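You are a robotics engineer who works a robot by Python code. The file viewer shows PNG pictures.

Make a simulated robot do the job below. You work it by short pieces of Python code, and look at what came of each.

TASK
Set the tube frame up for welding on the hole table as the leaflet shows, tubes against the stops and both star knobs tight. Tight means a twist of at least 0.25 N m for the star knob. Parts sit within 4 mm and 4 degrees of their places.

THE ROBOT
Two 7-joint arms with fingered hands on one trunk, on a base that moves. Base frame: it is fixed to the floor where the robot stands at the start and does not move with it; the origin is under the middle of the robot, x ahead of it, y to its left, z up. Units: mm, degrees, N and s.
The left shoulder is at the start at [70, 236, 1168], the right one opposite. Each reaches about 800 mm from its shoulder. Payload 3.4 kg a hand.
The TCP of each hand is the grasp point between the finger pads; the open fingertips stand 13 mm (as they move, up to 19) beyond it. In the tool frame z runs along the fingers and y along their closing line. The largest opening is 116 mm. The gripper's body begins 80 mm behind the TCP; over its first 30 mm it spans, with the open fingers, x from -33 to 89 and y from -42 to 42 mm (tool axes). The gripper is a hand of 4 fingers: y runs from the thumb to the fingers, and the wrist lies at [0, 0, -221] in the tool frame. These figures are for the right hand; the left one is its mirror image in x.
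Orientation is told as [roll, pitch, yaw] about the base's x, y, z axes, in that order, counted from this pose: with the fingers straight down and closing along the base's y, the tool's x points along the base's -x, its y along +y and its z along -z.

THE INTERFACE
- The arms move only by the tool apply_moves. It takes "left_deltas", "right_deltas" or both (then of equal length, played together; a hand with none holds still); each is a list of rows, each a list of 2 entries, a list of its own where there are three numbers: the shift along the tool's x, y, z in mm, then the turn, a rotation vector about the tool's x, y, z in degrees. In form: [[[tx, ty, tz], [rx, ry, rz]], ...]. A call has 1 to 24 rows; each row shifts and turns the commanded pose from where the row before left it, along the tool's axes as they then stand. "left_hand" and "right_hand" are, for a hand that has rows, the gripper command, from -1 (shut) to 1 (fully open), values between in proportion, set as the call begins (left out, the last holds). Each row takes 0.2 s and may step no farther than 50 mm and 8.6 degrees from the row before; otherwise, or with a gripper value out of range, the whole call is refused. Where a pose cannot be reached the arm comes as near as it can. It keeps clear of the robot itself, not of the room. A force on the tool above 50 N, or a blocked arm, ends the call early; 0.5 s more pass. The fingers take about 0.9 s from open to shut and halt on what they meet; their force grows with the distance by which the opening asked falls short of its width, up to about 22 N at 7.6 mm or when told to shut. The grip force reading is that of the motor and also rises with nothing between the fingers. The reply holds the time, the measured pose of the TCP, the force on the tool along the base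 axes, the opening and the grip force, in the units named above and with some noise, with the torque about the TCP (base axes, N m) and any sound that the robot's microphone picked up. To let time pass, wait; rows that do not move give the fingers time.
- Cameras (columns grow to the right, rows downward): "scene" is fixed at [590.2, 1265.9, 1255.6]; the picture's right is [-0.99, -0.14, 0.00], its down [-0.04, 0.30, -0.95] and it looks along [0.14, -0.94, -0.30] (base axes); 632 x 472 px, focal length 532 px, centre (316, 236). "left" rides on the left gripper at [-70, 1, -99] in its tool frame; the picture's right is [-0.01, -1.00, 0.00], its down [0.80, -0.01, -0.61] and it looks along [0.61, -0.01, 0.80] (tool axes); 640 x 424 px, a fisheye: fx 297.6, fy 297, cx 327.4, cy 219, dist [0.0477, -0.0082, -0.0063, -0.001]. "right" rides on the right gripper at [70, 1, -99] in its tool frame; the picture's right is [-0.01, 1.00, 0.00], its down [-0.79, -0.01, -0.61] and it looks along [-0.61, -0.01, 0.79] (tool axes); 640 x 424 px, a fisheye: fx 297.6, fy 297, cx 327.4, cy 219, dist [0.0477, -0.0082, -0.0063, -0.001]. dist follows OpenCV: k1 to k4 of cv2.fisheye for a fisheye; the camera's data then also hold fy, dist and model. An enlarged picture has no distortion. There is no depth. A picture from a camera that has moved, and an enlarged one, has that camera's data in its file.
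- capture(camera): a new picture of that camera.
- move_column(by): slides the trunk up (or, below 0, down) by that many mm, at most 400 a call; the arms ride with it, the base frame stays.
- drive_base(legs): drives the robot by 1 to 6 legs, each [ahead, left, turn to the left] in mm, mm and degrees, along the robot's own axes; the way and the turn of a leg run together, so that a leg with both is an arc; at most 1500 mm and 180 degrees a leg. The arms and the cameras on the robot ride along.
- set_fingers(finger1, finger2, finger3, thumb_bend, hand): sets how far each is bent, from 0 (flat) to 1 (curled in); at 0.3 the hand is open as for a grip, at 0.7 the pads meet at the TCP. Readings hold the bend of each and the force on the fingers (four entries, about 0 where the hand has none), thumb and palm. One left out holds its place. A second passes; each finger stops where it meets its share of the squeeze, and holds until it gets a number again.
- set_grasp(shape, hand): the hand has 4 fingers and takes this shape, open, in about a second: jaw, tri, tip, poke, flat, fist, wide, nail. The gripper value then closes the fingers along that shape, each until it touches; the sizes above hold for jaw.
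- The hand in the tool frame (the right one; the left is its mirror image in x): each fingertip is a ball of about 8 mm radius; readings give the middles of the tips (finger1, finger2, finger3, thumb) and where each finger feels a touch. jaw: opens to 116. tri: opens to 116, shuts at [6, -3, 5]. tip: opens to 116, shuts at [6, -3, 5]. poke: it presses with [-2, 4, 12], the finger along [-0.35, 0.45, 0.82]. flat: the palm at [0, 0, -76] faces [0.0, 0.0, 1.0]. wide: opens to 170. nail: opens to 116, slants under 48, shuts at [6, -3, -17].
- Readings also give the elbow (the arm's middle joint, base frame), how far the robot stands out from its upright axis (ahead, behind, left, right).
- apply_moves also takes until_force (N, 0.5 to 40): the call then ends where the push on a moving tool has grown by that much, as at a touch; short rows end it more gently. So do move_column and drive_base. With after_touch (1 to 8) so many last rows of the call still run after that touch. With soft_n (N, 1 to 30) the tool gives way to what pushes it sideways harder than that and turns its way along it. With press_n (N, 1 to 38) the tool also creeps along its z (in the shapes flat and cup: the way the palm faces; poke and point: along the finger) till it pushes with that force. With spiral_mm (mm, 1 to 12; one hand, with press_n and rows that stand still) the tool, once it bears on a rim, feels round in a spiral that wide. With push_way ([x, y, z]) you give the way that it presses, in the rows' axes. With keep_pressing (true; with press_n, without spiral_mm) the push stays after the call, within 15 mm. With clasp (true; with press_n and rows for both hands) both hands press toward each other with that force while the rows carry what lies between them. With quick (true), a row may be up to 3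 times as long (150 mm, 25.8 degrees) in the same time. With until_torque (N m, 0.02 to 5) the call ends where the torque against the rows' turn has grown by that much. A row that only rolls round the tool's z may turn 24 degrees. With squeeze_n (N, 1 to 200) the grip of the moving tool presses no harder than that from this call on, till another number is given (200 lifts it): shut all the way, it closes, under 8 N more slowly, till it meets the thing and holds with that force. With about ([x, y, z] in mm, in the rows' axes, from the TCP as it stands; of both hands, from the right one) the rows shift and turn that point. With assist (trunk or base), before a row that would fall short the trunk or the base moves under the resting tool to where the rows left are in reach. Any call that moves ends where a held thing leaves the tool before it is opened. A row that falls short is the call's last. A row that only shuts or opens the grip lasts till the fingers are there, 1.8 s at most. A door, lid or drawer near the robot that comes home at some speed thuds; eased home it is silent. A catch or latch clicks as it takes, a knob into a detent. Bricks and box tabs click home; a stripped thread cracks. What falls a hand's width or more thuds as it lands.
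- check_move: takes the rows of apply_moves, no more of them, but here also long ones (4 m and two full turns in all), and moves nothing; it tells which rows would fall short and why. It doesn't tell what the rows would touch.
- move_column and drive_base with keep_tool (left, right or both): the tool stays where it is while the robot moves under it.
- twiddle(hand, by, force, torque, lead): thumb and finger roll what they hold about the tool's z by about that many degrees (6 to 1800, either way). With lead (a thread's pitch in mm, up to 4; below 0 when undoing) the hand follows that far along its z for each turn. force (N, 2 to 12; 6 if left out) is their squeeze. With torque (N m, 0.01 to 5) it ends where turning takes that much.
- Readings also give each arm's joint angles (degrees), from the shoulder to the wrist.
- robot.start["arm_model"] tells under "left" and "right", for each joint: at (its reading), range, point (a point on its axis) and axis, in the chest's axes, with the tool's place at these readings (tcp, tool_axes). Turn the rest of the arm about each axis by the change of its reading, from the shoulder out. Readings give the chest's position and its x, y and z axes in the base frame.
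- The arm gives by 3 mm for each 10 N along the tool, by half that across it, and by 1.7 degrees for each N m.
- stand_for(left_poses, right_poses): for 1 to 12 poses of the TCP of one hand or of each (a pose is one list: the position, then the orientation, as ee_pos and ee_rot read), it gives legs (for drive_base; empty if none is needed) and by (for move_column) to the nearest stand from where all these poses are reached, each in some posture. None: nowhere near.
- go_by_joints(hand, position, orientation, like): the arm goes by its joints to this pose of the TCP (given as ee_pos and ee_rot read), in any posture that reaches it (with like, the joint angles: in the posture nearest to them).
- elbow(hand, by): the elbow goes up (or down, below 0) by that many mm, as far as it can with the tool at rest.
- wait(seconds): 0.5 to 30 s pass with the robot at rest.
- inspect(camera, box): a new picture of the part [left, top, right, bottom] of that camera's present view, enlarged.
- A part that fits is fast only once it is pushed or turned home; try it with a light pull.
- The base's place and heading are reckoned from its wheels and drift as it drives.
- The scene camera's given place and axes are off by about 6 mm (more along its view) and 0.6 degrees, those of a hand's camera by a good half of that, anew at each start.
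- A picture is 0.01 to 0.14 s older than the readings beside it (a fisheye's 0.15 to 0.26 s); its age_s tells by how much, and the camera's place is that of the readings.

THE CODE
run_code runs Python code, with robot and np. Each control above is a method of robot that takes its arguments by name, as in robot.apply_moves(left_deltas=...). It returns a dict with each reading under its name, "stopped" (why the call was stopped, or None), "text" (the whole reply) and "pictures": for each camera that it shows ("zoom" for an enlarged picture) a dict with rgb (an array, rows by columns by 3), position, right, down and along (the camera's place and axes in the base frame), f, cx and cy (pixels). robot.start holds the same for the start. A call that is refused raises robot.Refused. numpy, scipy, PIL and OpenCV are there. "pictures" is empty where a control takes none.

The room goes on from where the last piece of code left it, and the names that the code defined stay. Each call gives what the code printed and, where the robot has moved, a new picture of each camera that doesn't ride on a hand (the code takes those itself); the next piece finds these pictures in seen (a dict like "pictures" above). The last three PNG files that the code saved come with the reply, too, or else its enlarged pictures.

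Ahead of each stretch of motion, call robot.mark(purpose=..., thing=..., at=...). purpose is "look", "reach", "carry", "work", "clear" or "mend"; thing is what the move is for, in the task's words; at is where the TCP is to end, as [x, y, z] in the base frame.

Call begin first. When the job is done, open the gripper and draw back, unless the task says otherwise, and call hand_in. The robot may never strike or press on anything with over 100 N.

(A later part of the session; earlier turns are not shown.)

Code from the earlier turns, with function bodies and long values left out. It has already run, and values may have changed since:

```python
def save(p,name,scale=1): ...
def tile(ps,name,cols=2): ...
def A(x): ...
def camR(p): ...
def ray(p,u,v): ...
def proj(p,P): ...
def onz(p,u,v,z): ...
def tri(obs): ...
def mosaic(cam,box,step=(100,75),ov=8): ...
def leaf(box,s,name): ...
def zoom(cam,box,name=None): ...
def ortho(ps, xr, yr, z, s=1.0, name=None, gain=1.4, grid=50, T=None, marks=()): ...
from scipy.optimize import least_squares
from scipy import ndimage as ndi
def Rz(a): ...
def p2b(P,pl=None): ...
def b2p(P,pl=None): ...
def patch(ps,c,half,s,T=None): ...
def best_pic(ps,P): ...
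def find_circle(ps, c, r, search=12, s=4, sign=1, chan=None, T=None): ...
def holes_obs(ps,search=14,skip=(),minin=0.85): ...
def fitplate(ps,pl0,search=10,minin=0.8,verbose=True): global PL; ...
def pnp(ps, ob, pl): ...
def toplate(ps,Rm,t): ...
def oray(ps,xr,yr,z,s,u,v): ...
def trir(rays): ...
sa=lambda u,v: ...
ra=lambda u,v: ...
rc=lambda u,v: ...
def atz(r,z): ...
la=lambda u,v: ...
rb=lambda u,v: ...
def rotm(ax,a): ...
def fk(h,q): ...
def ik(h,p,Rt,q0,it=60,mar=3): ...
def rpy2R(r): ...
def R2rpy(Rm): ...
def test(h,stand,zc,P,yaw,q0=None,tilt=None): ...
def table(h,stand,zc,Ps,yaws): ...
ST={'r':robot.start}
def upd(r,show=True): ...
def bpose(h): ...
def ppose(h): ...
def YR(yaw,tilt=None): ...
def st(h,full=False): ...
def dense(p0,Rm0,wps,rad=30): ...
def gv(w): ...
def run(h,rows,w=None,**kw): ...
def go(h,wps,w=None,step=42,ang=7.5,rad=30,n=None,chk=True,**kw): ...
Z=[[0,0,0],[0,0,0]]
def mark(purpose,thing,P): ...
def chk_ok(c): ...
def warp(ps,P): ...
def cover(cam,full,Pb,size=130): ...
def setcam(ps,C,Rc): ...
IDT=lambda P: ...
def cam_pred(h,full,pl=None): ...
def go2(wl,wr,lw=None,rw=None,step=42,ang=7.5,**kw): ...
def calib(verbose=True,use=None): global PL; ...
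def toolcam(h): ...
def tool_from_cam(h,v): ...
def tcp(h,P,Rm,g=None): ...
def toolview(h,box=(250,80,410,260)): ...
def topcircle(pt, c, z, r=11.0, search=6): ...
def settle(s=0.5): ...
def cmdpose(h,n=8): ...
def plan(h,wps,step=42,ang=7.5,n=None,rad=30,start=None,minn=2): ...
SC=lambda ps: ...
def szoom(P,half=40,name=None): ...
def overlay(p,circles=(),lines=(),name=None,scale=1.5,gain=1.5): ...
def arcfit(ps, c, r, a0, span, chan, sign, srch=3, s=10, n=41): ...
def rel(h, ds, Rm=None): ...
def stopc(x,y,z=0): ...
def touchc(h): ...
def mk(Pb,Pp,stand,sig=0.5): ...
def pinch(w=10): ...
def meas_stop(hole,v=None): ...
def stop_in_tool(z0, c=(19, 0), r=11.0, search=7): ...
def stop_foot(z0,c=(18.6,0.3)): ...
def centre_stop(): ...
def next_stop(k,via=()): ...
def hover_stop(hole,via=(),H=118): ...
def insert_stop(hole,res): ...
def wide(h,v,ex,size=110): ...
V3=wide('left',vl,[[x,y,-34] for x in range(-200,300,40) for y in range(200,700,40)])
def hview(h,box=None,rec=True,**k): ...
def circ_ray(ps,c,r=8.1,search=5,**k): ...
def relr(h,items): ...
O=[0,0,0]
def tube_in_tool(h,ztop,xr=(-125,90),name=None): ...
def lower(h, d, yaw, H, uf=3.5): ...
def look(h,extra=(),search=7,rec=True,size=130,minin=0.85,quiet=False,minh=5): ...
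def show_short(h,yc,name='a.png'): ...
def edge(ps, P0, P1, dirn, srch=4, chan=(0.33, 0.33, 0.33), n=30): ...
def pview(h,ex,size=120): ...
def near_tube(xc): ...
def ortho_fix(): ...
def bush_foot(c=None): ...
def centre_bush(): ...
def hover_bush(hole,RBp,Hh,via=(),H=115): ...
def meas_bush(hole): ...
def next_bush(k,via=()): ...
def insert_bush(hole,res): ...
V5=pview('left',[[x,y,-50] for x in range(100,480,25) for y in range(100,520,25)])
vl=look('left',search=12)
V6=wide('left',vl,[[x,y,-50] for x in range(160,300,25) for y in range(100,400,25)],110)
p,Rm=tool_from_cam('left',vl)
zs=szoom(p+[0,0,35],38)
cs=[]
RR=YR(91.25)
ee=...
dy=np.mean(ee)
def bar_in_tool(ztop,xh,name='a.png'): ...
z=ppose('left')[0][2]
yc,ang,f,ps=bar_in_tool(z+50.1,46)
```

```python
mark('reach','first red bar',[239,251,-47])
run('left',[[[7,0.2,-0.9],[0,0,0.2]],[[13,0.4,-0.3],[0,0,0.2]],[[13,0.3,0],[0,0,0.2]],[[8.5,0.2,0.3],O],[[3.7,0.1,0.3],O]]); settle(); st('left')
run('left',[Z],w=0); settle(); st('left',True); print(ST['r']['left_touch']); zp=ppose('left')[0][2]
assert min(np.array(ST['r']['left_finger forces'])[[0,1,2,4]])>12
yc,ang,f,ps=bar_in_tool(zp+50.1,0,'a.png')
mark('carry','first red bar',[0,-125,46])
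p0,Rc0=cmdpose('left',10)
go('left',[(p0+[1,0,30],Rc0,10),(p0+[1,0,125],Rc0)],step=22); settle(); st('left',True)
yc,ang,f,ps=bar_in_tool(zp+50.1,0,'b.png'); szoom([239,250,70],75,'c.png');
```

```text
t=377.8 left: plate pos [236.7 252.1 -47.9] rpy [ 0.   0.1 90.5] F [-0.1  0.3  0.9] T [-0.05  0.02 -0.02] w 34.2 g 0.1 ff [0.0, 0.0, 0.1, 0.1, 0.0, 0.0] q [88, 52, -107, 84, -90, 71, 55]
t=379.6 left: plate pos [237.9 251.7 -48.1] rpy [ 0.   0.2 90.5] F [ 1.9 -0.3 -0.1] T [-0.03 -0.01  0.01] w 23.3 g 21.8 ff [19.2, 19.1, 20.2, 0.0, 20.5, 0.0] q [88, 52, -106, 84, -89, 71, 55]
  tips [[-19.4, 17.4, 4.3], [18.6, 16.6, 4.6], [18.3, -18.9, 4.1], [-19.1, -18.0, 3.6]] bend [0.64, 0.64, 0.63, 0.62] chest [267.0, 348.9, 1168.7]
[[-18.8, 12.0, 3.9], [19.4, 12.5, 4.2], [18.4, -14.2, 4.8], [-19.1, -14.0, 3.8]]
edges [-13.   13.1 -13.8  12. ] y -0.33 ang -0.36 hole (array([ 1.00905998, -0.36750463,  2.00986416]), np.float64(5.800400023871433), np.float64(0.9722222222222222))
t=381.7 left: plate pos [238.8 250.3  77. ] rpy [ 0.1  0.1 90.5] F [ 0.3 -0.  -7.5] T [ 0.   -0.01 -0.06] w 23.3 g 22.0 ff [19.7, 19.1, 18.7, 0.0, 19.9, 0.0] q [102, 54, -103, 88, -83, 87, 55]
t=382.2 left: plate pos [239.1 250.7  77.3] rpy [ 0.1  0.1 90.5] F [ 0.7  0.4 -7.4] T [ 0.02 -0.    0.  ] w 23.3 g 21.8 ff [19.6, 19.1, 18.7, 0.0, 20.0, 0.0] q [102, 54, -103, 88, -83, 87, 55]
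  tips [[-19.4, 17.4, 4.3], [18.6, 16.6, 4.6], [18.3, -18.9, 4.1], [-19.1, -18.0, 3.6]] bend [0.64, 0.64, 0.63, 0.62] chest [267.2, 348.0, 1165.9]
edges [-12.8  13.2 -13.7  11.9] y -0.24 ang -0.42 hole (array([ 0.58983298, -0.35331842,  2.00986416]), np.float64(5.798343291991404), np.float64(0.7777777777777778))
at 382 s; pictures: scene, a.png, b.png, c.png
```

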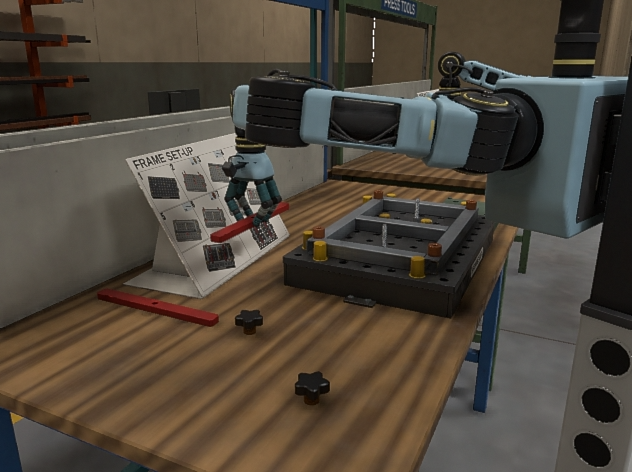

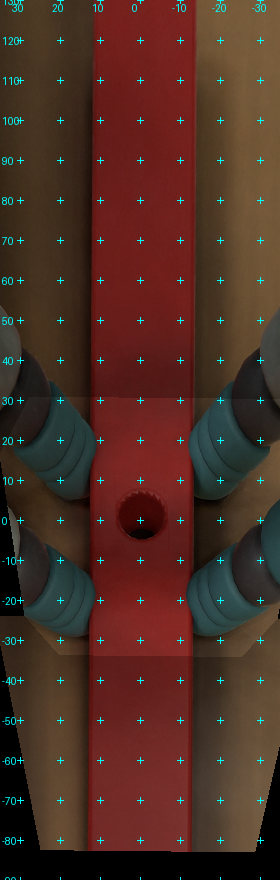

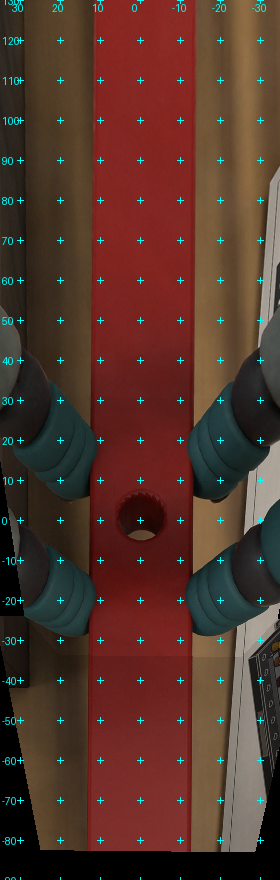

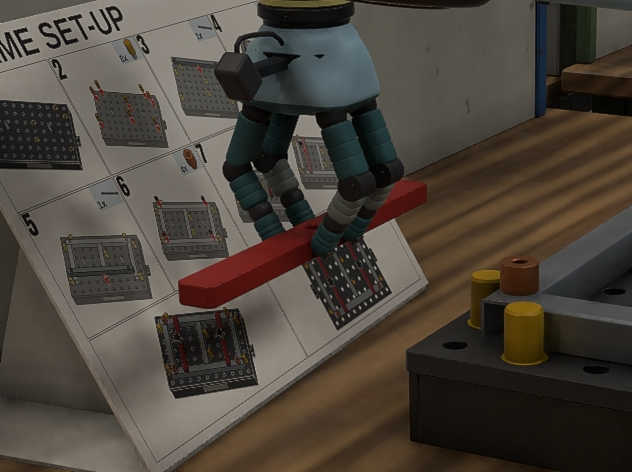

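```python
p0,Rc0=cmdpose('left',14); RT=YR(-0.4); HT=A([0.7,-0.35,0])
go('left',[(p0+[-30,-25,28],Rz(-6)@Rc0,25),(tcp('left',[3,-118,106],RT,HT),RT,18),(tcp('left',[0,-125,82],RT,HT),RT)],step=34,ang=6.5)
settle(1.0); st('left')
def meas_bar(ys):
    v=look('left',minin=0.8); p,Rm=tool_from_cam('left',v); zt=p[2]-(zp+50.1)
    V=wide('left',v,[[x,y,zt] for x in range(-130,100,20) for y in (ys-10,ys+10)],130)
    r1,f=circ_ray(V,[0,ys,zt],r=5.8,search=6,chan=[1,0,0]); print('tool',p.round(2),R2rpy(Rm).round(2),'hole',f)
    ee=[ys+s*12.9+edge(V,[x0,ys+s*12.9,zt],[x0+20,ys+s*12.9,zt],[0,1,0],5,chan=(1,-1,0))[0] for x0 in (45,-100) for s in (-1,1)]
    ang=np.degrees(np.arctan((np.mean(ee[:2])-np.mean(ee[2:]))/145)); print('edges',np.round(ee,2),'yaw',round(ang,2))
    zs=szoom([0,ys,65],22); c=f[0]
    cs=[(c,5.8),([0,ys,58],4),([0,ys,50],5),([0,ys,20],5)]; ls=[((c[0]-135,c[1]+13,z_),(c[0]+135,c[1]+13,z_)) for z_ in (zt,zt-13.5)]
    hv=best_pic(V,c)[0]
    tile([overlay(hv,cs[:1],scale=1),overlay(zs,cs,ls,scale=1,gain=2.0)],'a.png')
    return c,ang,v,V
c,ang,v,V=meas_bar(-125)
vr=look('right',rec=False); VR=wide('right',vr,[[0,-125,65]],70); overlay(best_pic(VR,A([0,-125,65]))[0],[(c,5.8),([0,-125,58],4),([0,-125,20],5)],[((c[0]-135,c[1]-13,z_),(c[0]+135,c[1]-13,z_)) for z_ in (c[2],c[2]-13.5)],name='b.png',scale=1.3);
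```

```text
t=387.1 left: plate pos [   0.6 -124.9   83. ] rpy [-0.1  0.  -0.4] F [ 0.3  0.4 -7.4] T [0.   0.02 0.01] w 23.1 g 22.1 ff [19.4, 19.2, 18.8, 0.0, 19.5, 0.0] q [96, -12, -95, 62, -82, 87, 5]
t=388.1 left: plate pos [   0.6 -124.8   83.1] rpy [-0.1  0.  -0.4] F [-0.2 -0.4 -7.7] T [ 0.01 -0.02  0.03] w 23.1 g 22.4 ff [19.2, 19.1, 18.9, 0.1, 19.5, 0.0] q [96, -12, -95, 62, -82, 87, 5]
look left: 14 holes rms 0.04 cam [  75.6 -127.4  183.8] vs pred [-0.01  0.63 -0.22] rot [-0.19 -0.02  0.11]
tool [   1.65 -126.31   83.22] [-0.3  -0.   -0.31] hole (array([   1.01828988, -126.98104521,   81.21083055]), np.float64(5.74050214352899), np.float64(0.8472222222222222))
edges [-139.7 -113.9 -139.9 -114.3] yaw 0.12
look right: 6 holes rms 0.02 cam [ -11.7 -418.5  248.2] vs pred [ 0.52  1.54 -0.09] rot [ 0.04 -0.02  0.06]
at 388 s; pictures: scene, a.png, b.png
```

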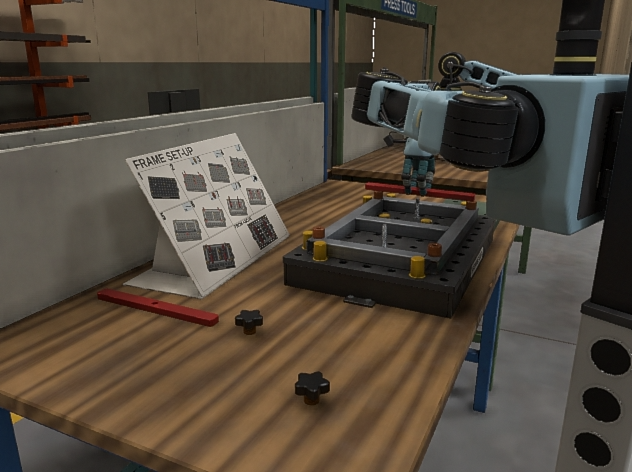

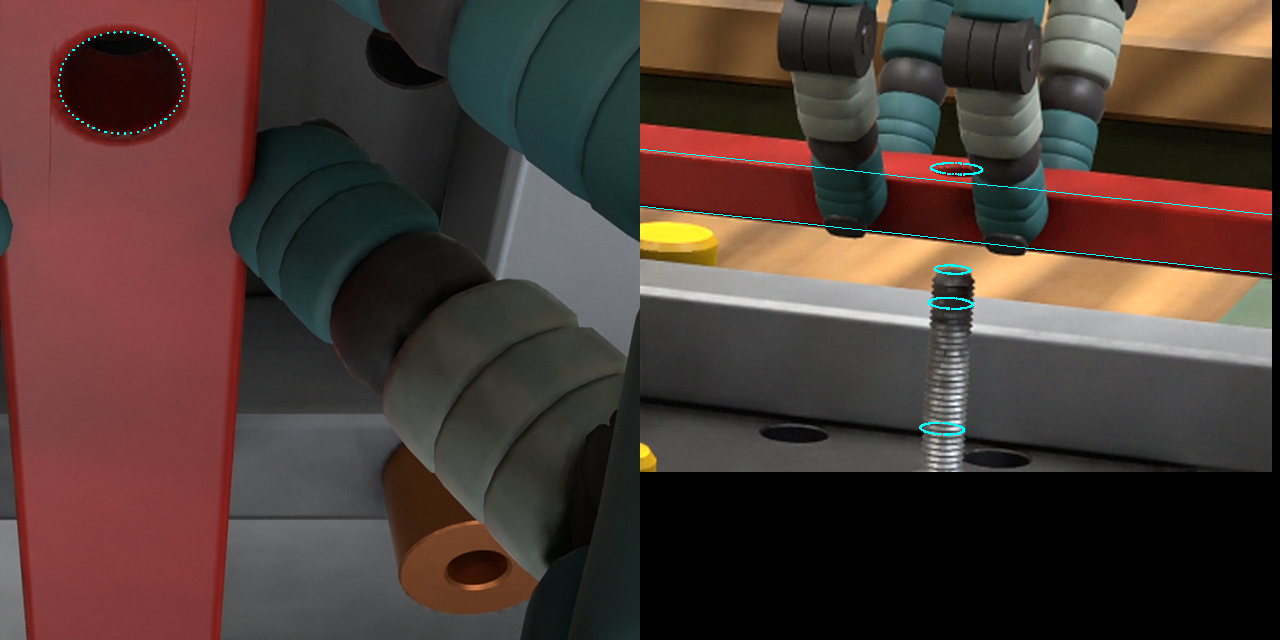

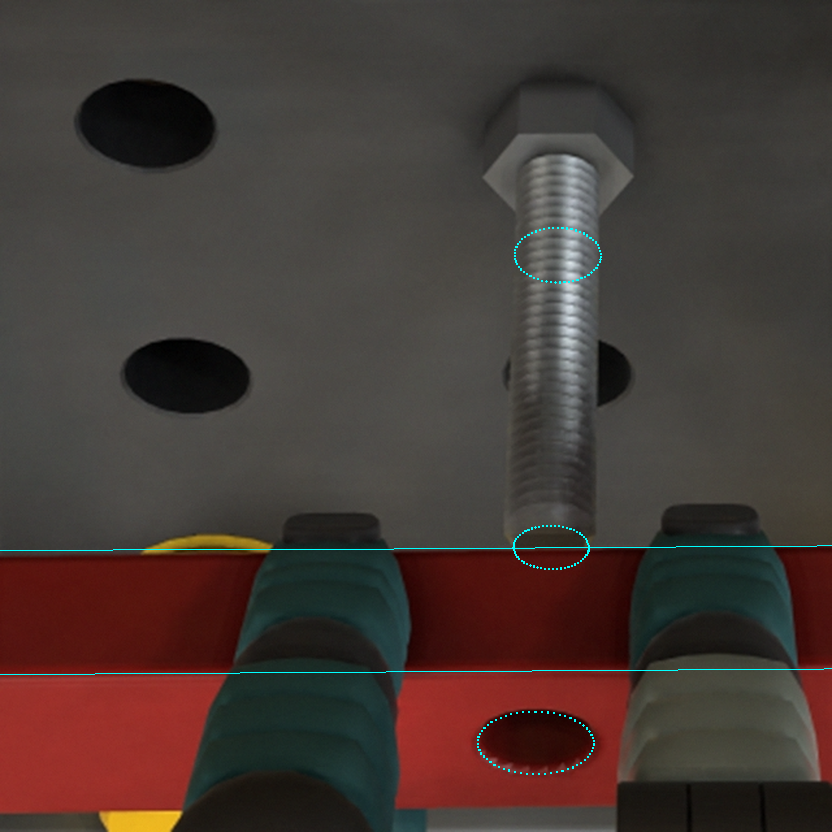

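```python
def put_bar(c,ang,ys):
    d=A([-0.1,ys])-c[:2]; H=c[2]-13.5-30; print(d,H); z0=ppose('left')[0][2]
    mark('work','red bar onto its stud',[0,ys,45.5])
    pre=H-28-2
    rows=[([d[0]*.8,d[1]*.8,-pre*.3],[0,0,-ang]),([d[0]*.2,d[1]*.2,-pre*.4],O),([0,0,-pre*.3],O)]+[([0,0,-2],O)]*3+[([0,0,-4],O)]*5+[([0,0,-2],O)]+[([0,0,-1.2],O)]*5
    r=run('left',relr('left',rows),until_force=6); settle(); st('left'); drop=z0-ppose('left')[0][2]; print('drop',round(drop,1),'of',round(H,1)); return H-drop
rem=put_bar(c,ang,-125)
szoom([0,-125,40],65,'a.png');
```

```text
[-1.11828988  1.98104521] 37.71083055158431
STOPPED: stopped in row 16 (left hand): the force on the tool changed by as much as was asked; the commanded pose now lies on the row's line, as far along as the tool got
t=392.2 left: plate pos [   1.1 -124.    46.6] rpy [-0.1  0.  -0.4] F [-0.7  0.2 -6. ] T [ 0.01 -0.02 -0.01] w 23.1 g 22.3 ff [18.8, 19.8, 19.7, 0.0, 18.9, 0.0] q [93, -12, -97, 63, -84, 84, 6]
drop 36.5 of 37.7
at 392 s; pictures: scene, a.png
```

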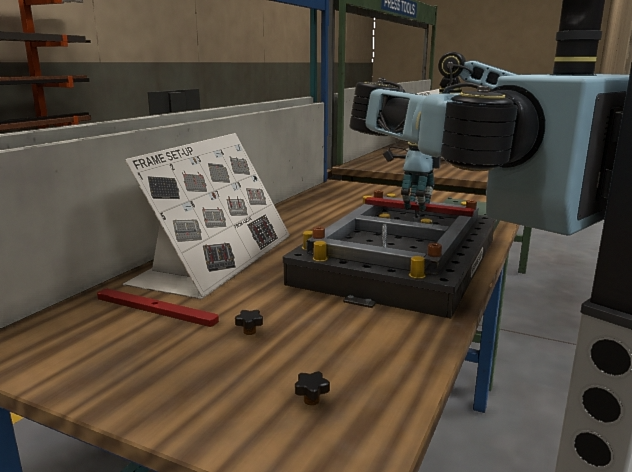

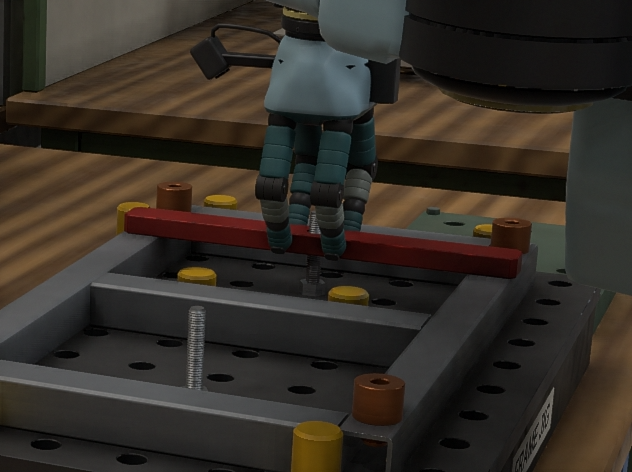

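```python
run('left',[[[0,0,1.2],O],Z]); st('left')
mark('clear','first red bar',[0,-125,95]); run('left',[Z],w=39)
v=look('left',minin=0.8); calib(verbose=False)
mark('reach','second red bar',[331.3,454,-47.5])
p0,Rc0=cmdpose('left',14); RR=YR(0.5)
go('left',[(p0+[0,0,55],Rc0,25),([230,440,100],RR,120),([329,455,60],RR,25),([331,455,-25],RR)],step=38)
settle(0.7); z=ppose('left')[0][2]; yc,ang,f,ps=bar_in_tool(z+50.1,0,'a.png'); st('left')
save(robot.capture(camera='left')['pictures']['left'],'b.png',1.3)
```

```text
t=392.7 left: plate pos [   1.2 -124.4   46.5] rpy [-0.1  0.  -0.4] F [-0.9  0.8 -4.6] T [0.05 0.   0.01] w 23.1 g 21.8 ff [19.2, 20.0, 19.7, 0.0, 18.9, 0.0] q [93, -12, -97, 63, -84, 84, 6]
look left: 12 holes rms 0.05 cam [  74.2 -124.6  146.3] vs pred [-0.39 -0.34 -0.2 ] rot [-0.07 -0.01  0.06]
t=399.7 left: plate pos [332.4 454.6 -24.8] rpy [-0.1 -0.1  0.1] F [0.2 0.1 1.1] T [ 0.01 -0.01 -0.03] w 39.8 g 0.2 ff [0.0, 0.0, 0.0, 0.0, 0.0, 0.0] q [84, 56, -99, 46, -82, 77, -78]
edges [-11.8  14.1 -13.1  12.8] y 0.63 ang -0.5 hole (array([ 2.16999733,  0.57143029, 25.37239131]), np.float64(5.837366376426727), np.float64(0.9861111111111112))
t=400.4 left: plate pos [332.4 454.5 -24.7] rpy [-0.1 -0.1  0.1] F [-0.2  0.5 -0.3] T [-0.01  0.02 -0.01] w 39.8 g 0.0 ff [0.0, 0.1, 0.0, 0.1, 0.1, 0.0] q [84, 56, -99, 46, -82, 77, -78]
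at 400 s; pictures: scene, a.png, b.png
```

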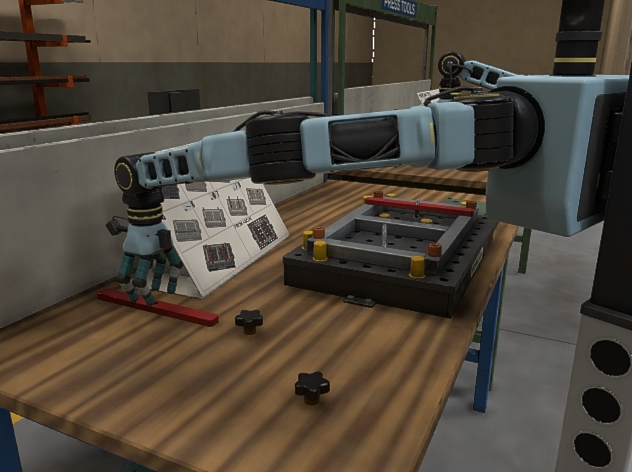

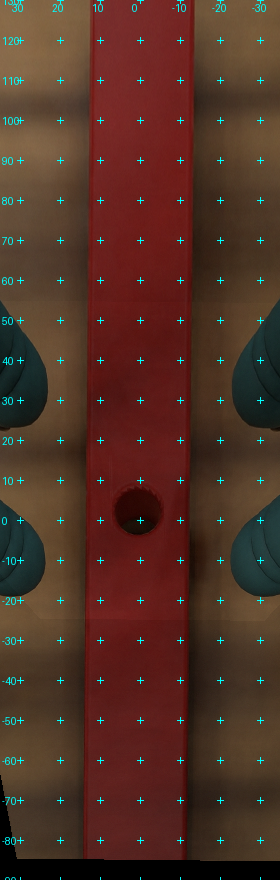

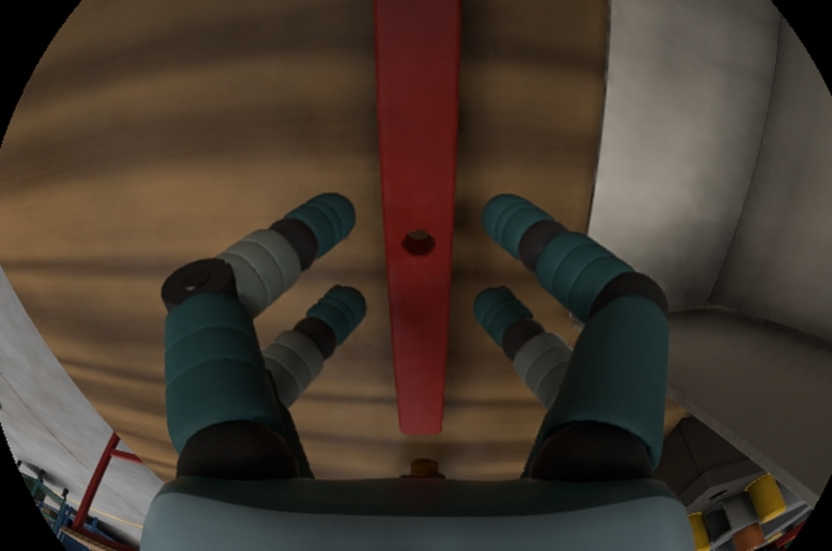

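```python
r=run('left',[[[1.2,0.7,4.5],[0,0,-0.3]],[[0.4,0.2,5],O],[[0,0,5],O],[[0,0,3.5],O],[[0,0,2],O]]+[[[0,0,1.2],O]]*6+[[[0,0,-0.6],O]],until_force=3,after_touch=1); st('left')
run('left',[Z],w=0); settle(); st('left'); print(ST['r']['left_touch']); zp=ppose('left')[0][2]
assert min(np.array(ST['r']['left_finger forces'])[[0,1,2,4]])>12 and abs(zp+47.8)<2.5
yc,ang,f,ps=bar_in_tool(zp+50.1,0,'c.png'); HT=A([f[0][0],f[0][1],0])
mark('carry','second red bar',[0,125,46])
p0,Rc0=cmdpose('left',14); RT=YR(ang)
go('left',[(p0+[0,0,40],Rc0,20),(p0+[-70,5,140],Rc0,60),([130,430,106],RT,90),(tcp('left',[2,130,106],RT,HT),RT,18),(tcp('left',[0,125,82],RT,HT),RT)],step=32)
settle(1.0); st('left')
c,ang,v,V=meas_bar(125)
```

```text
STOPPED: stopped in row 12 (left hand): the force on the tool changed by as much as was asked; the commanded pose now lies on the row's line, as far along as the tool got
t=403.3 left: plate pos [333.3 453.6 -47.4] rpy [-0.1 -0.1  0.6] F [1.1 0.6 0.3] T [-0.04 -0.01 -0.01] w 39.8 g 0.0 ff [0.0, 0.1, 0.3, 0.1, 0.1, 0.1] q [81, 54, -99, 44, -82, 74, -79]
t=405.1 left: plate pos [333.4 453.3 -47.7] rpy [-0.1  0.   0.6] F [-0.7 -1.3  1.2] T [-0.    0.09  0.03] w 24.1 g 22.4 ff [18.6, 18.7, 21.5, 0.0, 18.6, 0.0] q [81, 54, -99, 43, -81, 74, -79]
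[[-19.4, 13.3, 3.6], [18.2, 12.7, 5.0], [19.1, -14.2, 5.6], [-19.0, -13.2, 3.7]]
edges [-12.9  13.2 -12.8  13.2] y 0.17 ang 0.02 hole (array([2.12825199, 0.08693688, 2.37239131]), np.float64(5.866320804463407), np.float64(1.0))
t=410.5 left: plate pos [  3.9 124.6  82.6] rpy [-0.  -0.2  0.1] F [-0.9  0.4 -7.7] T [-0.   -0.02  0.03] w 23.6 g 21.5 ff [18.9, 19.3, 19.2, 0.0, 18.8, 0.0] q [99, 42, -95, 126, -84, 87, 16]
t=411.5 left: plate pos [  3.9 124.7  82.5] rpy [-0.  -0.2  0.1] F [ 0.5 -0.1 -7. ] T [ 0.02 -0.02 -0.05] w 23.6 g 22.0 ff [18.8, 19.2, 19.3, 0.1, 18.8, 0.1] q [99, 42, -95, 126, -84, 87, 16]
look left: 10 holes rms 0.08 cam [ 77.5 122.8 182. ] vs pred [ 0.5  -0.13 -0.2 ] rot [0.08 0.05 0.06]
tool [  3.92 123.92  81.16] [ 0.01 -0.21  0.11] hole (array([  2.59311966, 123.7908201 ,  78.7926081 ]), np.float64(5.7200460880246915), np.float64(0.9861111111111112))
edges [110.9 137.  111.1 136.5] yaw 0.06
at 411 s; pictures: scene, c.png, a.png
```

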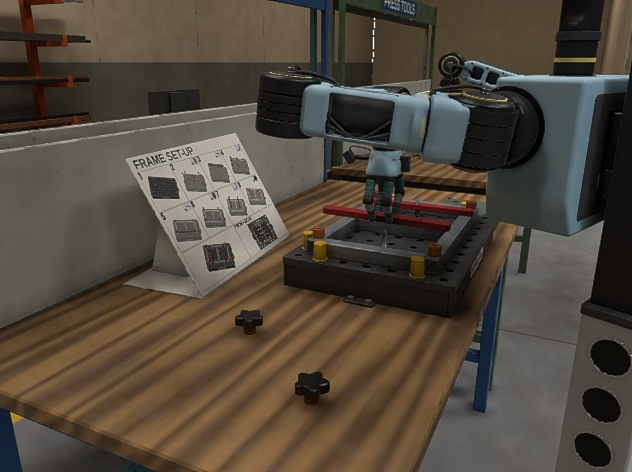

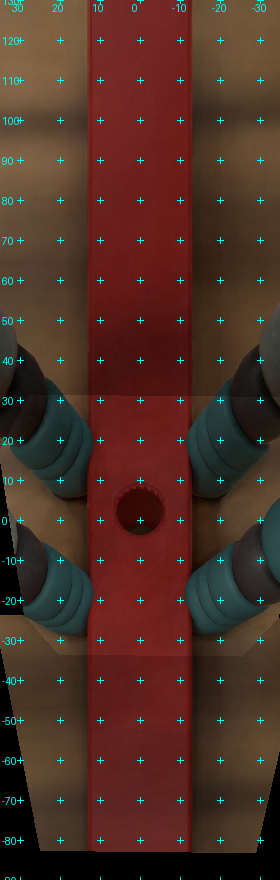

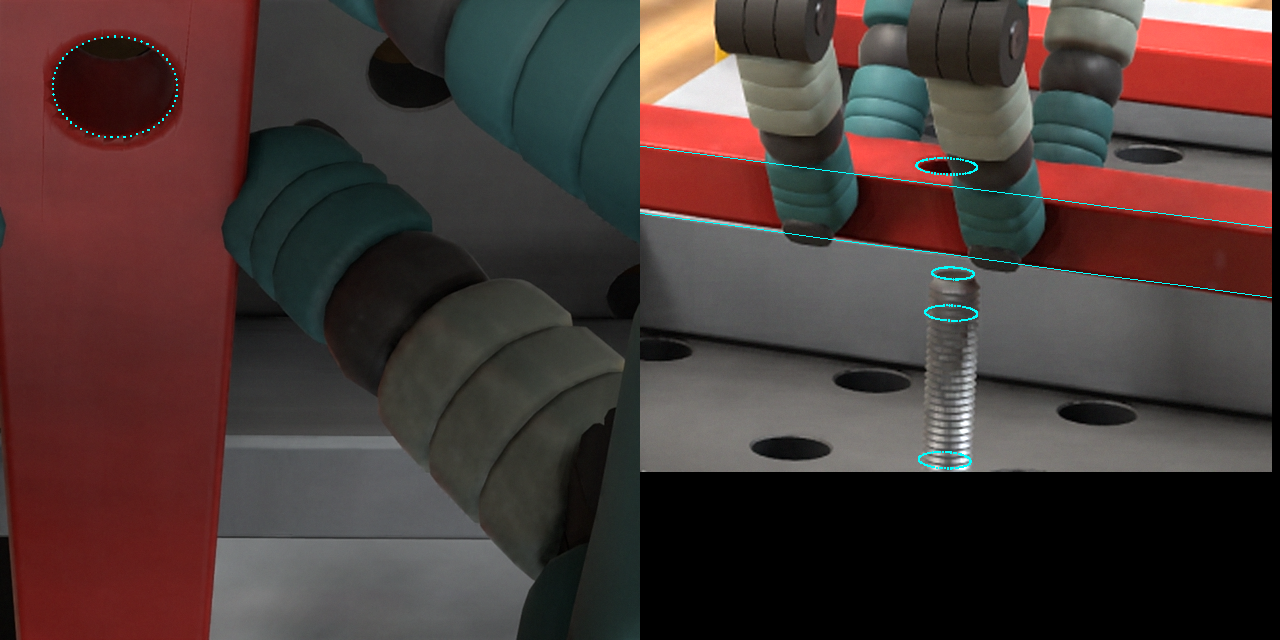

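```python
c2=c+A([0.2,0,0]); rem=put_bar(c2,ang,125); assert rem<3
run('left',[[[0,0,1.2],O],Z]); st('left')
szoom([0,125,40],75,'a.png');
```

```text
[-2.89311966  1.2091799 ] 35.29260810345997
STOPPED: stopped in row 17 (left hand): the force on the tool changed by as much as was asked; the commanded pose now lies on the row's line, as far along as the tool got
t=416.0 left: plate pos [-1.000e-01  1.261e+02  4.660e+01] rpy [0.1 0.1 0.2] F [ 1.1  0.4 -7.3] T [ 0.01  0.08 -0.01] w 23.5 g 22.3 ff [18.7, 20.0, 19.4, 0.0, 18.6, 0.0] q [95, 41, -98, 127, -90, 84, 17]
drop 35.9 of 35.3
t=416.4 left: plate pos [ -0.2 126.2  46.4] rpy [0.  0.  0.2] F [ 3.1 -0.6 -3.9] T [0.03 0.04 0.01] w 23.5 g 21.7 ff [18.6, 19.9, 20.0, 0.0, 19.0, 0.0] q [95, 41, -98, 127, -90, 84, 17]
at 416 s; pictures: scene, a.png
```

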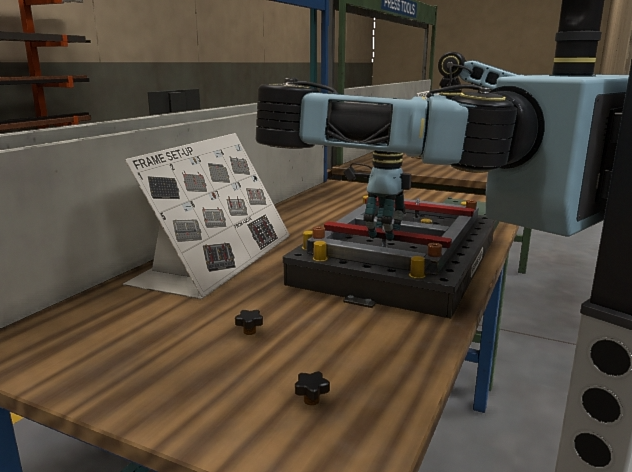

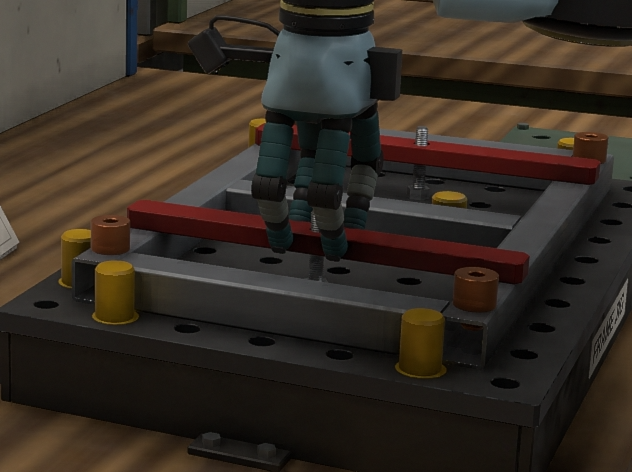

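```python
def star(ps,c,z,dark=None):
    # outline of the top face's silhouette, by radial edges; fit r=a+b cos5(t-t0)+c cos10(t-t0)
    c=A(c[:2]); an=np.radians(np.arange(0,360,3)); rs=np.arange(12,31,0.1)
    for it in range(2):
        P=np.stack([c[0]+np.cos(an)[:,None]*rs,c[1]+np.sin(an)[:,None]*rs,np.full((len(an),len(rs)),z)],-1)
        im=warp(ps,P).astype(float); g=im[...,0]-im[...,2]*0.9
        G=ndi.gaussian_filter1d(g,2,axis=1,order=1); j=G.argmax(1); E=P[np.arange(len(an)),j][:,:2]
        def res(q):
            d=E-q[:2]; t=np.arctan2(d[:,1],d[:,0]); return np.hypot(*d.T)-(q[2]+q[3]*np.cos(5*(t-q[4]))+q[5]*np.cos(10*(t-q[4])))
        best=min((least_squares(res,[*c,21,4,t0,0],loss='cauchy',f_scale=0.3) for t0 in np.radians([0,18,36,54])),key=lambda f:f.cost); c=best.x[:2]
    q=best.x.copy()
    if q[3]<0: q[3]*=-1; q[4]+=np.pi/5
    q[4]=np.degrees(q[4])%72; return q,float(np.median(np.abs(best.fun))),E
for nm,V_ in (('V3',V3),('V5',V5)):
    q,e,E=star(V_,(126,448),-32.5); print(nm,q.round(2),e,V_[0]['position'].round())
q2,e,E2=star(V3,(-54.5,576),-32.5); print(q2.round(2),e)
ortho(V5,(90,162),(412,484),-32.5,9,'a.png',gain=2.5,grid=10,marks=[(x,y) for x,y in E[::2]])
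t=np.radians(np.arange(0,360,0.5)); 
def ycontact(xo,th,xf,R=7.0,sg=1):
    r=q[2]+q[3]*np.cos(5*t)+q[5]*np.cos(10*t); X=r*np.cos(t+th)+xo; Y=sg*r*np.sin(t+th); k=np.abs(X-xf)<R
    return (Y[k]+np.sqrt(R*R-(X[k]-xf)**2)).max() if k.any() else 0
for thd in (0,9,18):
    print(thd,[ (xo,[round(ycontact(xo,np.radians(thd),xf,sg=s),1) for xf in (19,-19) for s in (1,-1)]) for xo in (-4,-2,0,2,4)])
```

```text
V3 [1.2700e+02 4.4951e+02 2.0880e+01 3.8100e+00 4.4790e+01 7.0000e-02] 0.12100657501810375 [ 97. 304. 351.]
V5 [1.2475e+02 4.4916e+02 2.1060e+01 3.8100e+00 4.4920e+01 3.0000e-02] 0.07442050410089607 [ 92. 531. 252.]
[-5.4530e+01  5.7772e+02  2.1010e+01  3.7700e+00  5.1820e+01 -4.0000e-02] 0.22725566846114909
0 [(-4, [np.float64(12.8), np.float64(12.8), np.float64(24.1), np.float64(24.1)]), (-2, [np.float64(13.9), np.float64(13.9), np.float64(23.9), np.float64(23.9)]), (0, [np.float64(19.4), np.float64(19.4), np.float64(23.4), np.float64(23.4)]), (2, [np.float64(24.4), np.float64(24.4), np.float64(22.7), np.float64(22.7)]), (4, [np.float64(27.1), np.float64(27.1), np.float64(21.5), np.float64(21.5)])]
9 [(-4, [np.float64(15.3), np.float64(10.3), np.float64(21.9), np.float64(26.1)]), (-2, [np.float64(16.2), np.float64(20.4), np.float64(21.7), np.float64(25.7)]), (0, [np.float64(16.8), np.float64(24.5), np.float64(21.4), np.float64(25.0)]), (2, [np.float64(18.5), np.float64(26.7), np.float64(20.8), np.float64(23.9)]), (4, [np.float64(23.7), np.float64(28.1), np.float64(19.9), np.float64(22.1)])]
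18 [(-4, [np.float64(17.7), np.float64(20.3), np.float64(19.8), np.float64(27.6)]), (-2, [np.float64(18.5), np.float64(23.7), np.float64(19.5), np.float64(26.9)]), (0, [np.float64(19.1), np.float64(25.6), np.float64(19.1), np.float64(25.6)]), (2, [np.float64(19.5), np.float64(26.9), np.float64(18.5), np.float64(23.7)]), (4, [np.float64(19.8), np.float64(27.6), np.float64(17.7), np.float64(20.3)])]
at 416 s; pictures: a.png
```

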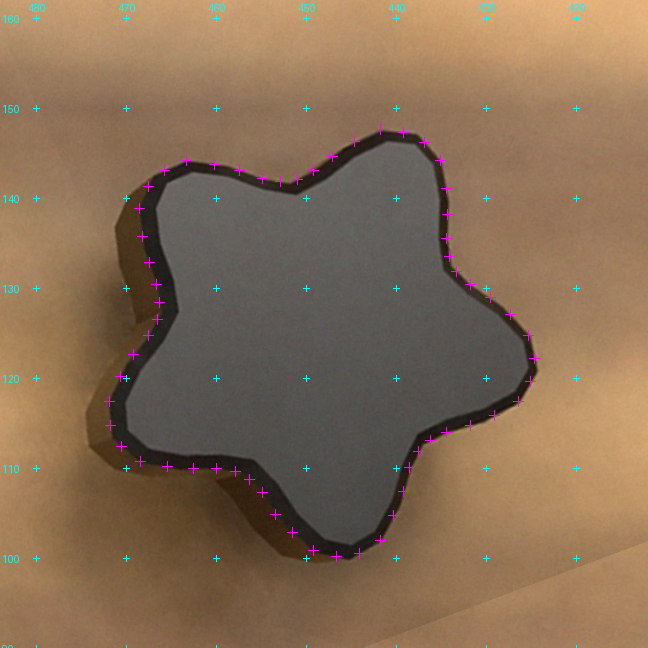

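```python
mark('clear','second red bar',[0,125,100]); run('left',[Z],w=56)
mark('reach','first star knob',[126,449,-32])
p0,Rc0=cmdpose('left',14); RK=YR(63)
go('left',[(p0+[0,0,50],Rc0,22),([118,430,95],RK,50),([126,449,20],RK,10),([126,449,-8],RK)],step=36)
settle(0.7)
def knob_in_tool(ztop,name='a.png',c=(0,0)):
    Cc,Rc=toolcam('left'); ps=setcam([zoom('left',[225,70,425,270])],Cc,Rc)
    q,e,E=star(ps,c,ztop); ortho(ps,(-45,45),(-50,50),ztop,8,name,gain=2.0,grid=10,marks=[(x,y) for x,y in E[::2]]+[(q[0],q[1])]); print('knob',q.round(2),round(e,2)); return q
z=ppose('left')[0][2]; q=knob_in_tool(z+32.5); st('left',True)
```

```text
t=422.4 left: plate pos [126.2 447.   -6.2] rpy [ 0.1 -0.1 63. ] F [-0.1 -0.2  0.3] T [0.01 0.01 0.05] w 55.6 g 0.1 ff [0.0, 0.0, 0.0, 0.0, 0.0, 0.0] q [88, 99, -101, 117, -96, 79, 14]
knob [-2.89  1.43 20.87  3.84 54.11  0.09] 0.16
t=423.1 left: plate pos [126.2 446.9  -6.2] rpy [ 0.1 -0.1 63. ] F [-0.7 -0.1  0.4] T [ 0.02 -0.02 -0.01] w 55.6 g 0.1 ff [0.0, 0.1, 0.0, 0.0, 0.1, 0.1] q [88, 99, -101, 117, -96, 79, 14]
  tips [[-19.1, 36.0, 3.3], [18.7, 36.4, 3.7], [18.9, -36.2, 4.8], [-19.1, -36.0, 4.1]] bend [0.51, 0.51, 0.51, 0.5] chest [264.6, 349.0, 1164.9]
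at 423 s; pictures: scene, a.png
```

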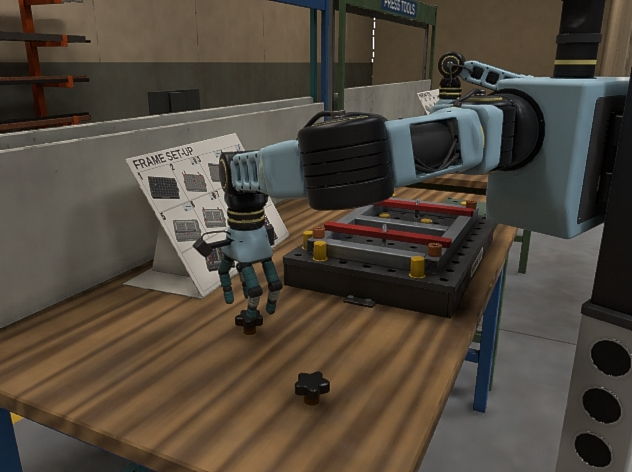

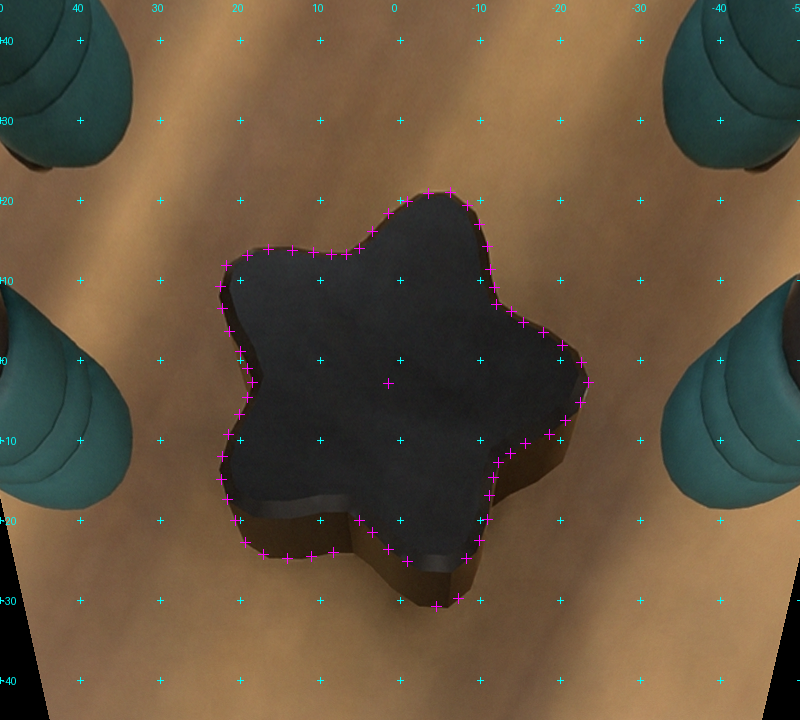

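```python
z=ppose('left')[0][2]; H=z+32
run('left',[[[-2,0.8,H*.3],O],[[-0.9,0.4,H*.38],O],[[0,0,H*.22],O],[[0,0,H*.1],O]]); settle(0.7); st('left')
z=ppose('left')[0][2]; q=knob_in_tool(z+32.5)
```

```text
t=424.9 left: plate pos [126.4 451.4 -33.8] rpy [ 0.1 -0.1 63. ] F [-0.4 -0.  -0.4] T [-0.01  0.03  0.  ] w 55.6 g 0.1 ff [0.0, 0.0, 0.0, 0.0, 0.0, 0.0] q [86, 98, -103, 116, -97, 74, 14]
knob [ 5.600e-01 -1.110e+00  2.073e+01  3.810e+00  5.402e+01  4.000e-02] 0.12
at 425 s; pictures: scene, a.png
```

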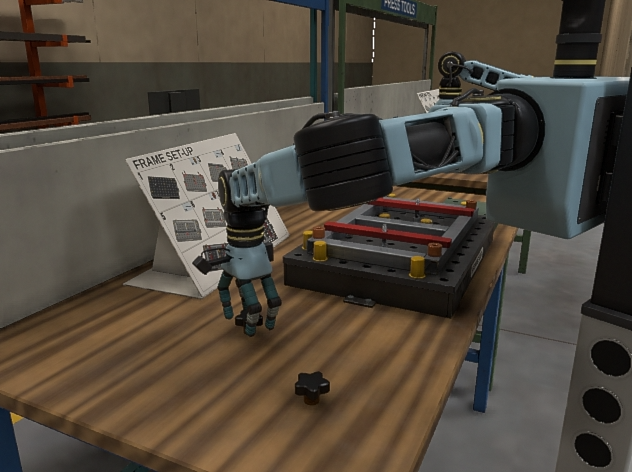

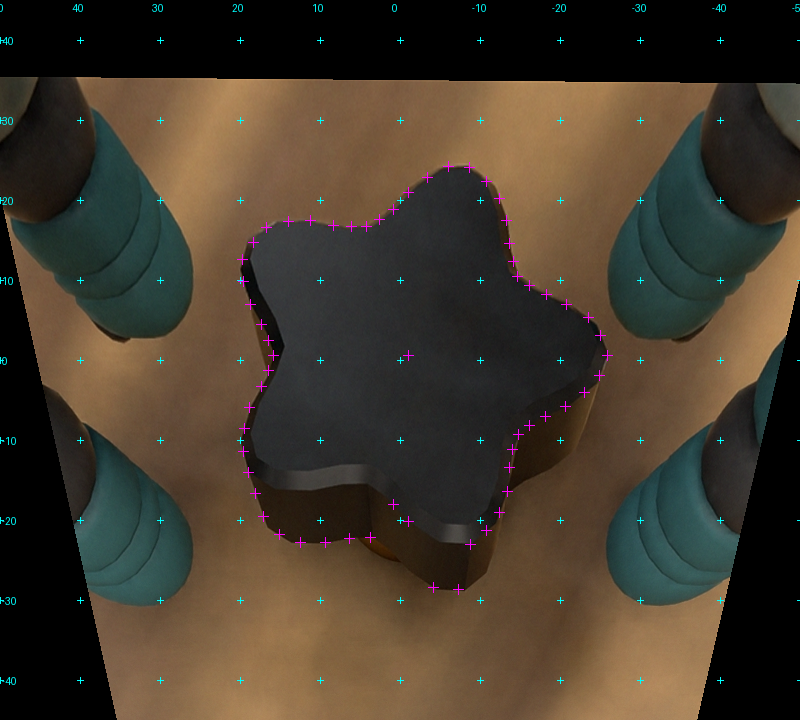

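```python
run('left',[[[1.0,-0.9,0],O]]); run('left',[Z],w=14); settle(0.7); st('left',True); print(ST['r']['left_touch'])
zp=ppose('left')[0][2]; q=knob_in_tool(zp+33.3); szoom([126,449,-35],24,'b.png');
```

```text
t=427.5 left: plate pos [126.3 449.2 -33.8] rpy [ 0.1  0.  63. ] F [-0.3 -0.6 -0.5] T [-0.   -0.02  0.  ] w 28.2 g 22.0 ff [17.6, 21.2, 19.7, 0.0, 17.5, 0.1] q [86, 98, -103, 115, -97, 74, 14]
  tips [[-18.7, 19.7, 4.3], [19.1, 21.0, 4.1], [19.2, -19.2, 3.8], [-18.7, -17.4, 3.3]] bend [0.62, 0.61, 0.62, 0.61] chest [264.7, 349.0, 1164.9]
[[-14.3, 16.9, 3.4], [15.9, 16.8, 3.7], [16.5, -15.0, 4.2], [-17.3, -13.1, 3.1]]
knob [ 1.48 -2.08 21.13  3.86 50.14  0.18] 1.3
at 428 s; pictures: scene, a.png, b.png
```

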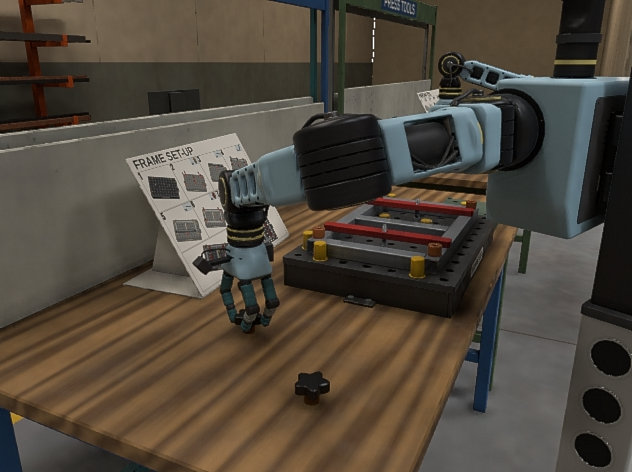

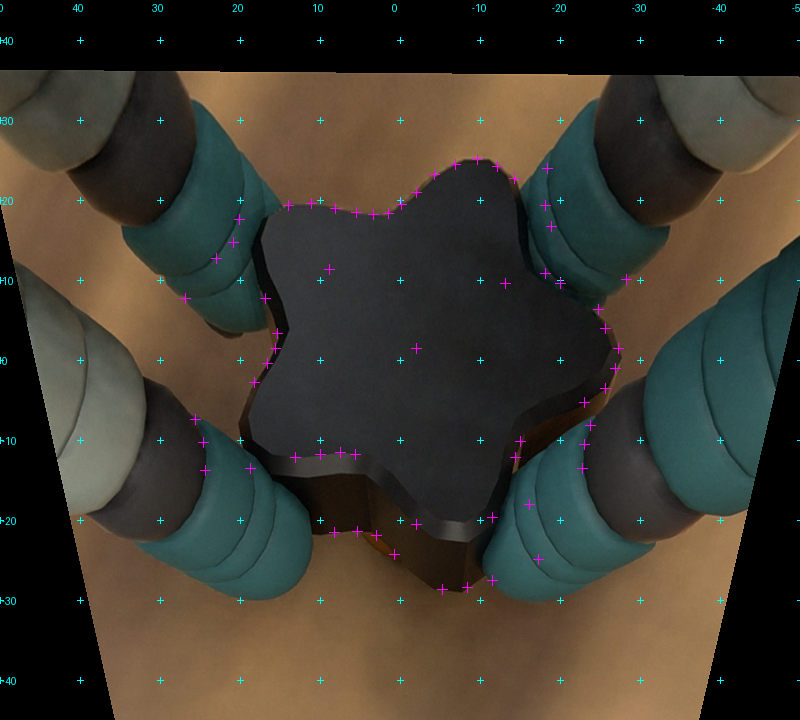

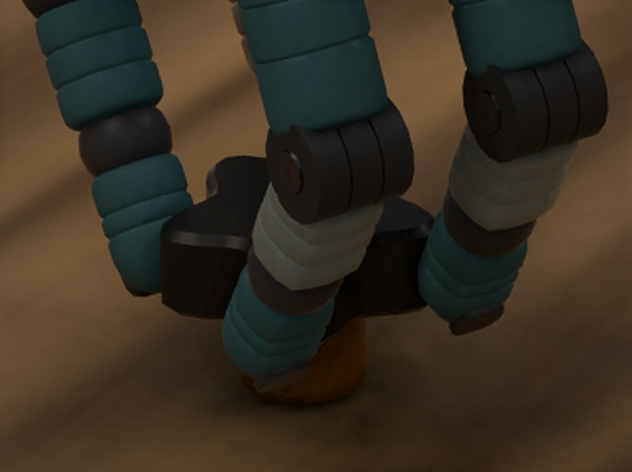

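```python
KT=A([1.9,-1.9,0]); RK=YR(155); HB=zp+63.6
mark('carry','first star knob',[0,-125,57+HB])
p0,Rc0=cmdpose('left',14)
go('left',[(p0+[0,0,45],Rc0,20),(p0+[-10,-30,150],Rz(10)@Rc0,55),(tcp('left',[3,-117,118],RK,KT),RK,18),(tcp('left',[0,-125,65+HB],RK,KT),RK)],step=36,ang=7)
settle(1.0); st('left')
def meas_knob(ys,c=None):
    v=look('left',minin=0.8); p,Rm=tool_from_cam('left',v) if v['ok'] else ppose('left')
    Cc,Rc=toolcam('left'); zz=zoom('left',[225,70,425,270]); ps=setcam([zz],Cc,Rc)
    ortho(ps,(-40,40),(-40,40),zp+33.3,10,'a.png',gain=2.5,grid=10,marks=[(KT[0],KT[1])])
    top=p+Rm@A([KT[0],KT[1],zp+33.3]); bot=p+Rm@A([KT[0],KT[1],HB]); print('tool',p.round(2),R2rpy(Rm).round(2),'top',top.round(2),'bottom',bot.round(2))
    cs=[(bot,11),([0,ys,57],3.8),([0,ys,43.5],5.8)]
    ims=[overlay(szoom([0,ys,65],18),cs,scale=1.3,gain=2.5)]
    if ys<0:
        vr=look('right',rec=False); VR=wide('right',vr,[[0,ys,60]],70); ims.append(overlay(best_pic(VR,A([0,ys,60]))[0],cs,scale=1.0,gain=2.0))
    tile(ims,'b.png'); return v,p,Rm,ps
v,p,Rm,ps=meas_knob(-125)
```

```text
t=433.2 left: plate pos [  -3.3 -125.3   95.9] rpy [1.000e-01 0.000e+00 1.549e+02] F [ 0.2 -0.  -1.2] T [ 0.05 -0.02  0.  ] w 28.1 g 21.9 ff [16.1, 22.3, 21.8, 0.0, 17.1, 0.1] q [99, -12, -96, 62, -78, 87, 161]
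t=434.2 left: plate pos [  -1.2 -126.3   95.8] rpy [1.000e-01 0.000e+00 1.549e+02] F [-0.2 -0.8 -0.1] T [-0.   -0.02 -0.02] w 28.1 g 22.4 ff [16.3, 22.4, 22.0, 0.0, 17.0, 0.1] q [99, -12, -96, 62, -78, 87, 160]
look left: 10 holes rms 0.05 cam [-67.1 -93.3 196.5] vs pred [ 1.43 -1.08  0.55] rot [ 0.   -0.01  0.11]
tool [  -0.73 -126.16   96.02] [9.0000e-02 0.0000e+00 1.5489e+02] top [   1.8  -125.24   96.54] bottom [   1.78 -125.28   66.24]
look: too few holes 4
at 434 s; pictures: scene, a.png, b.png
```

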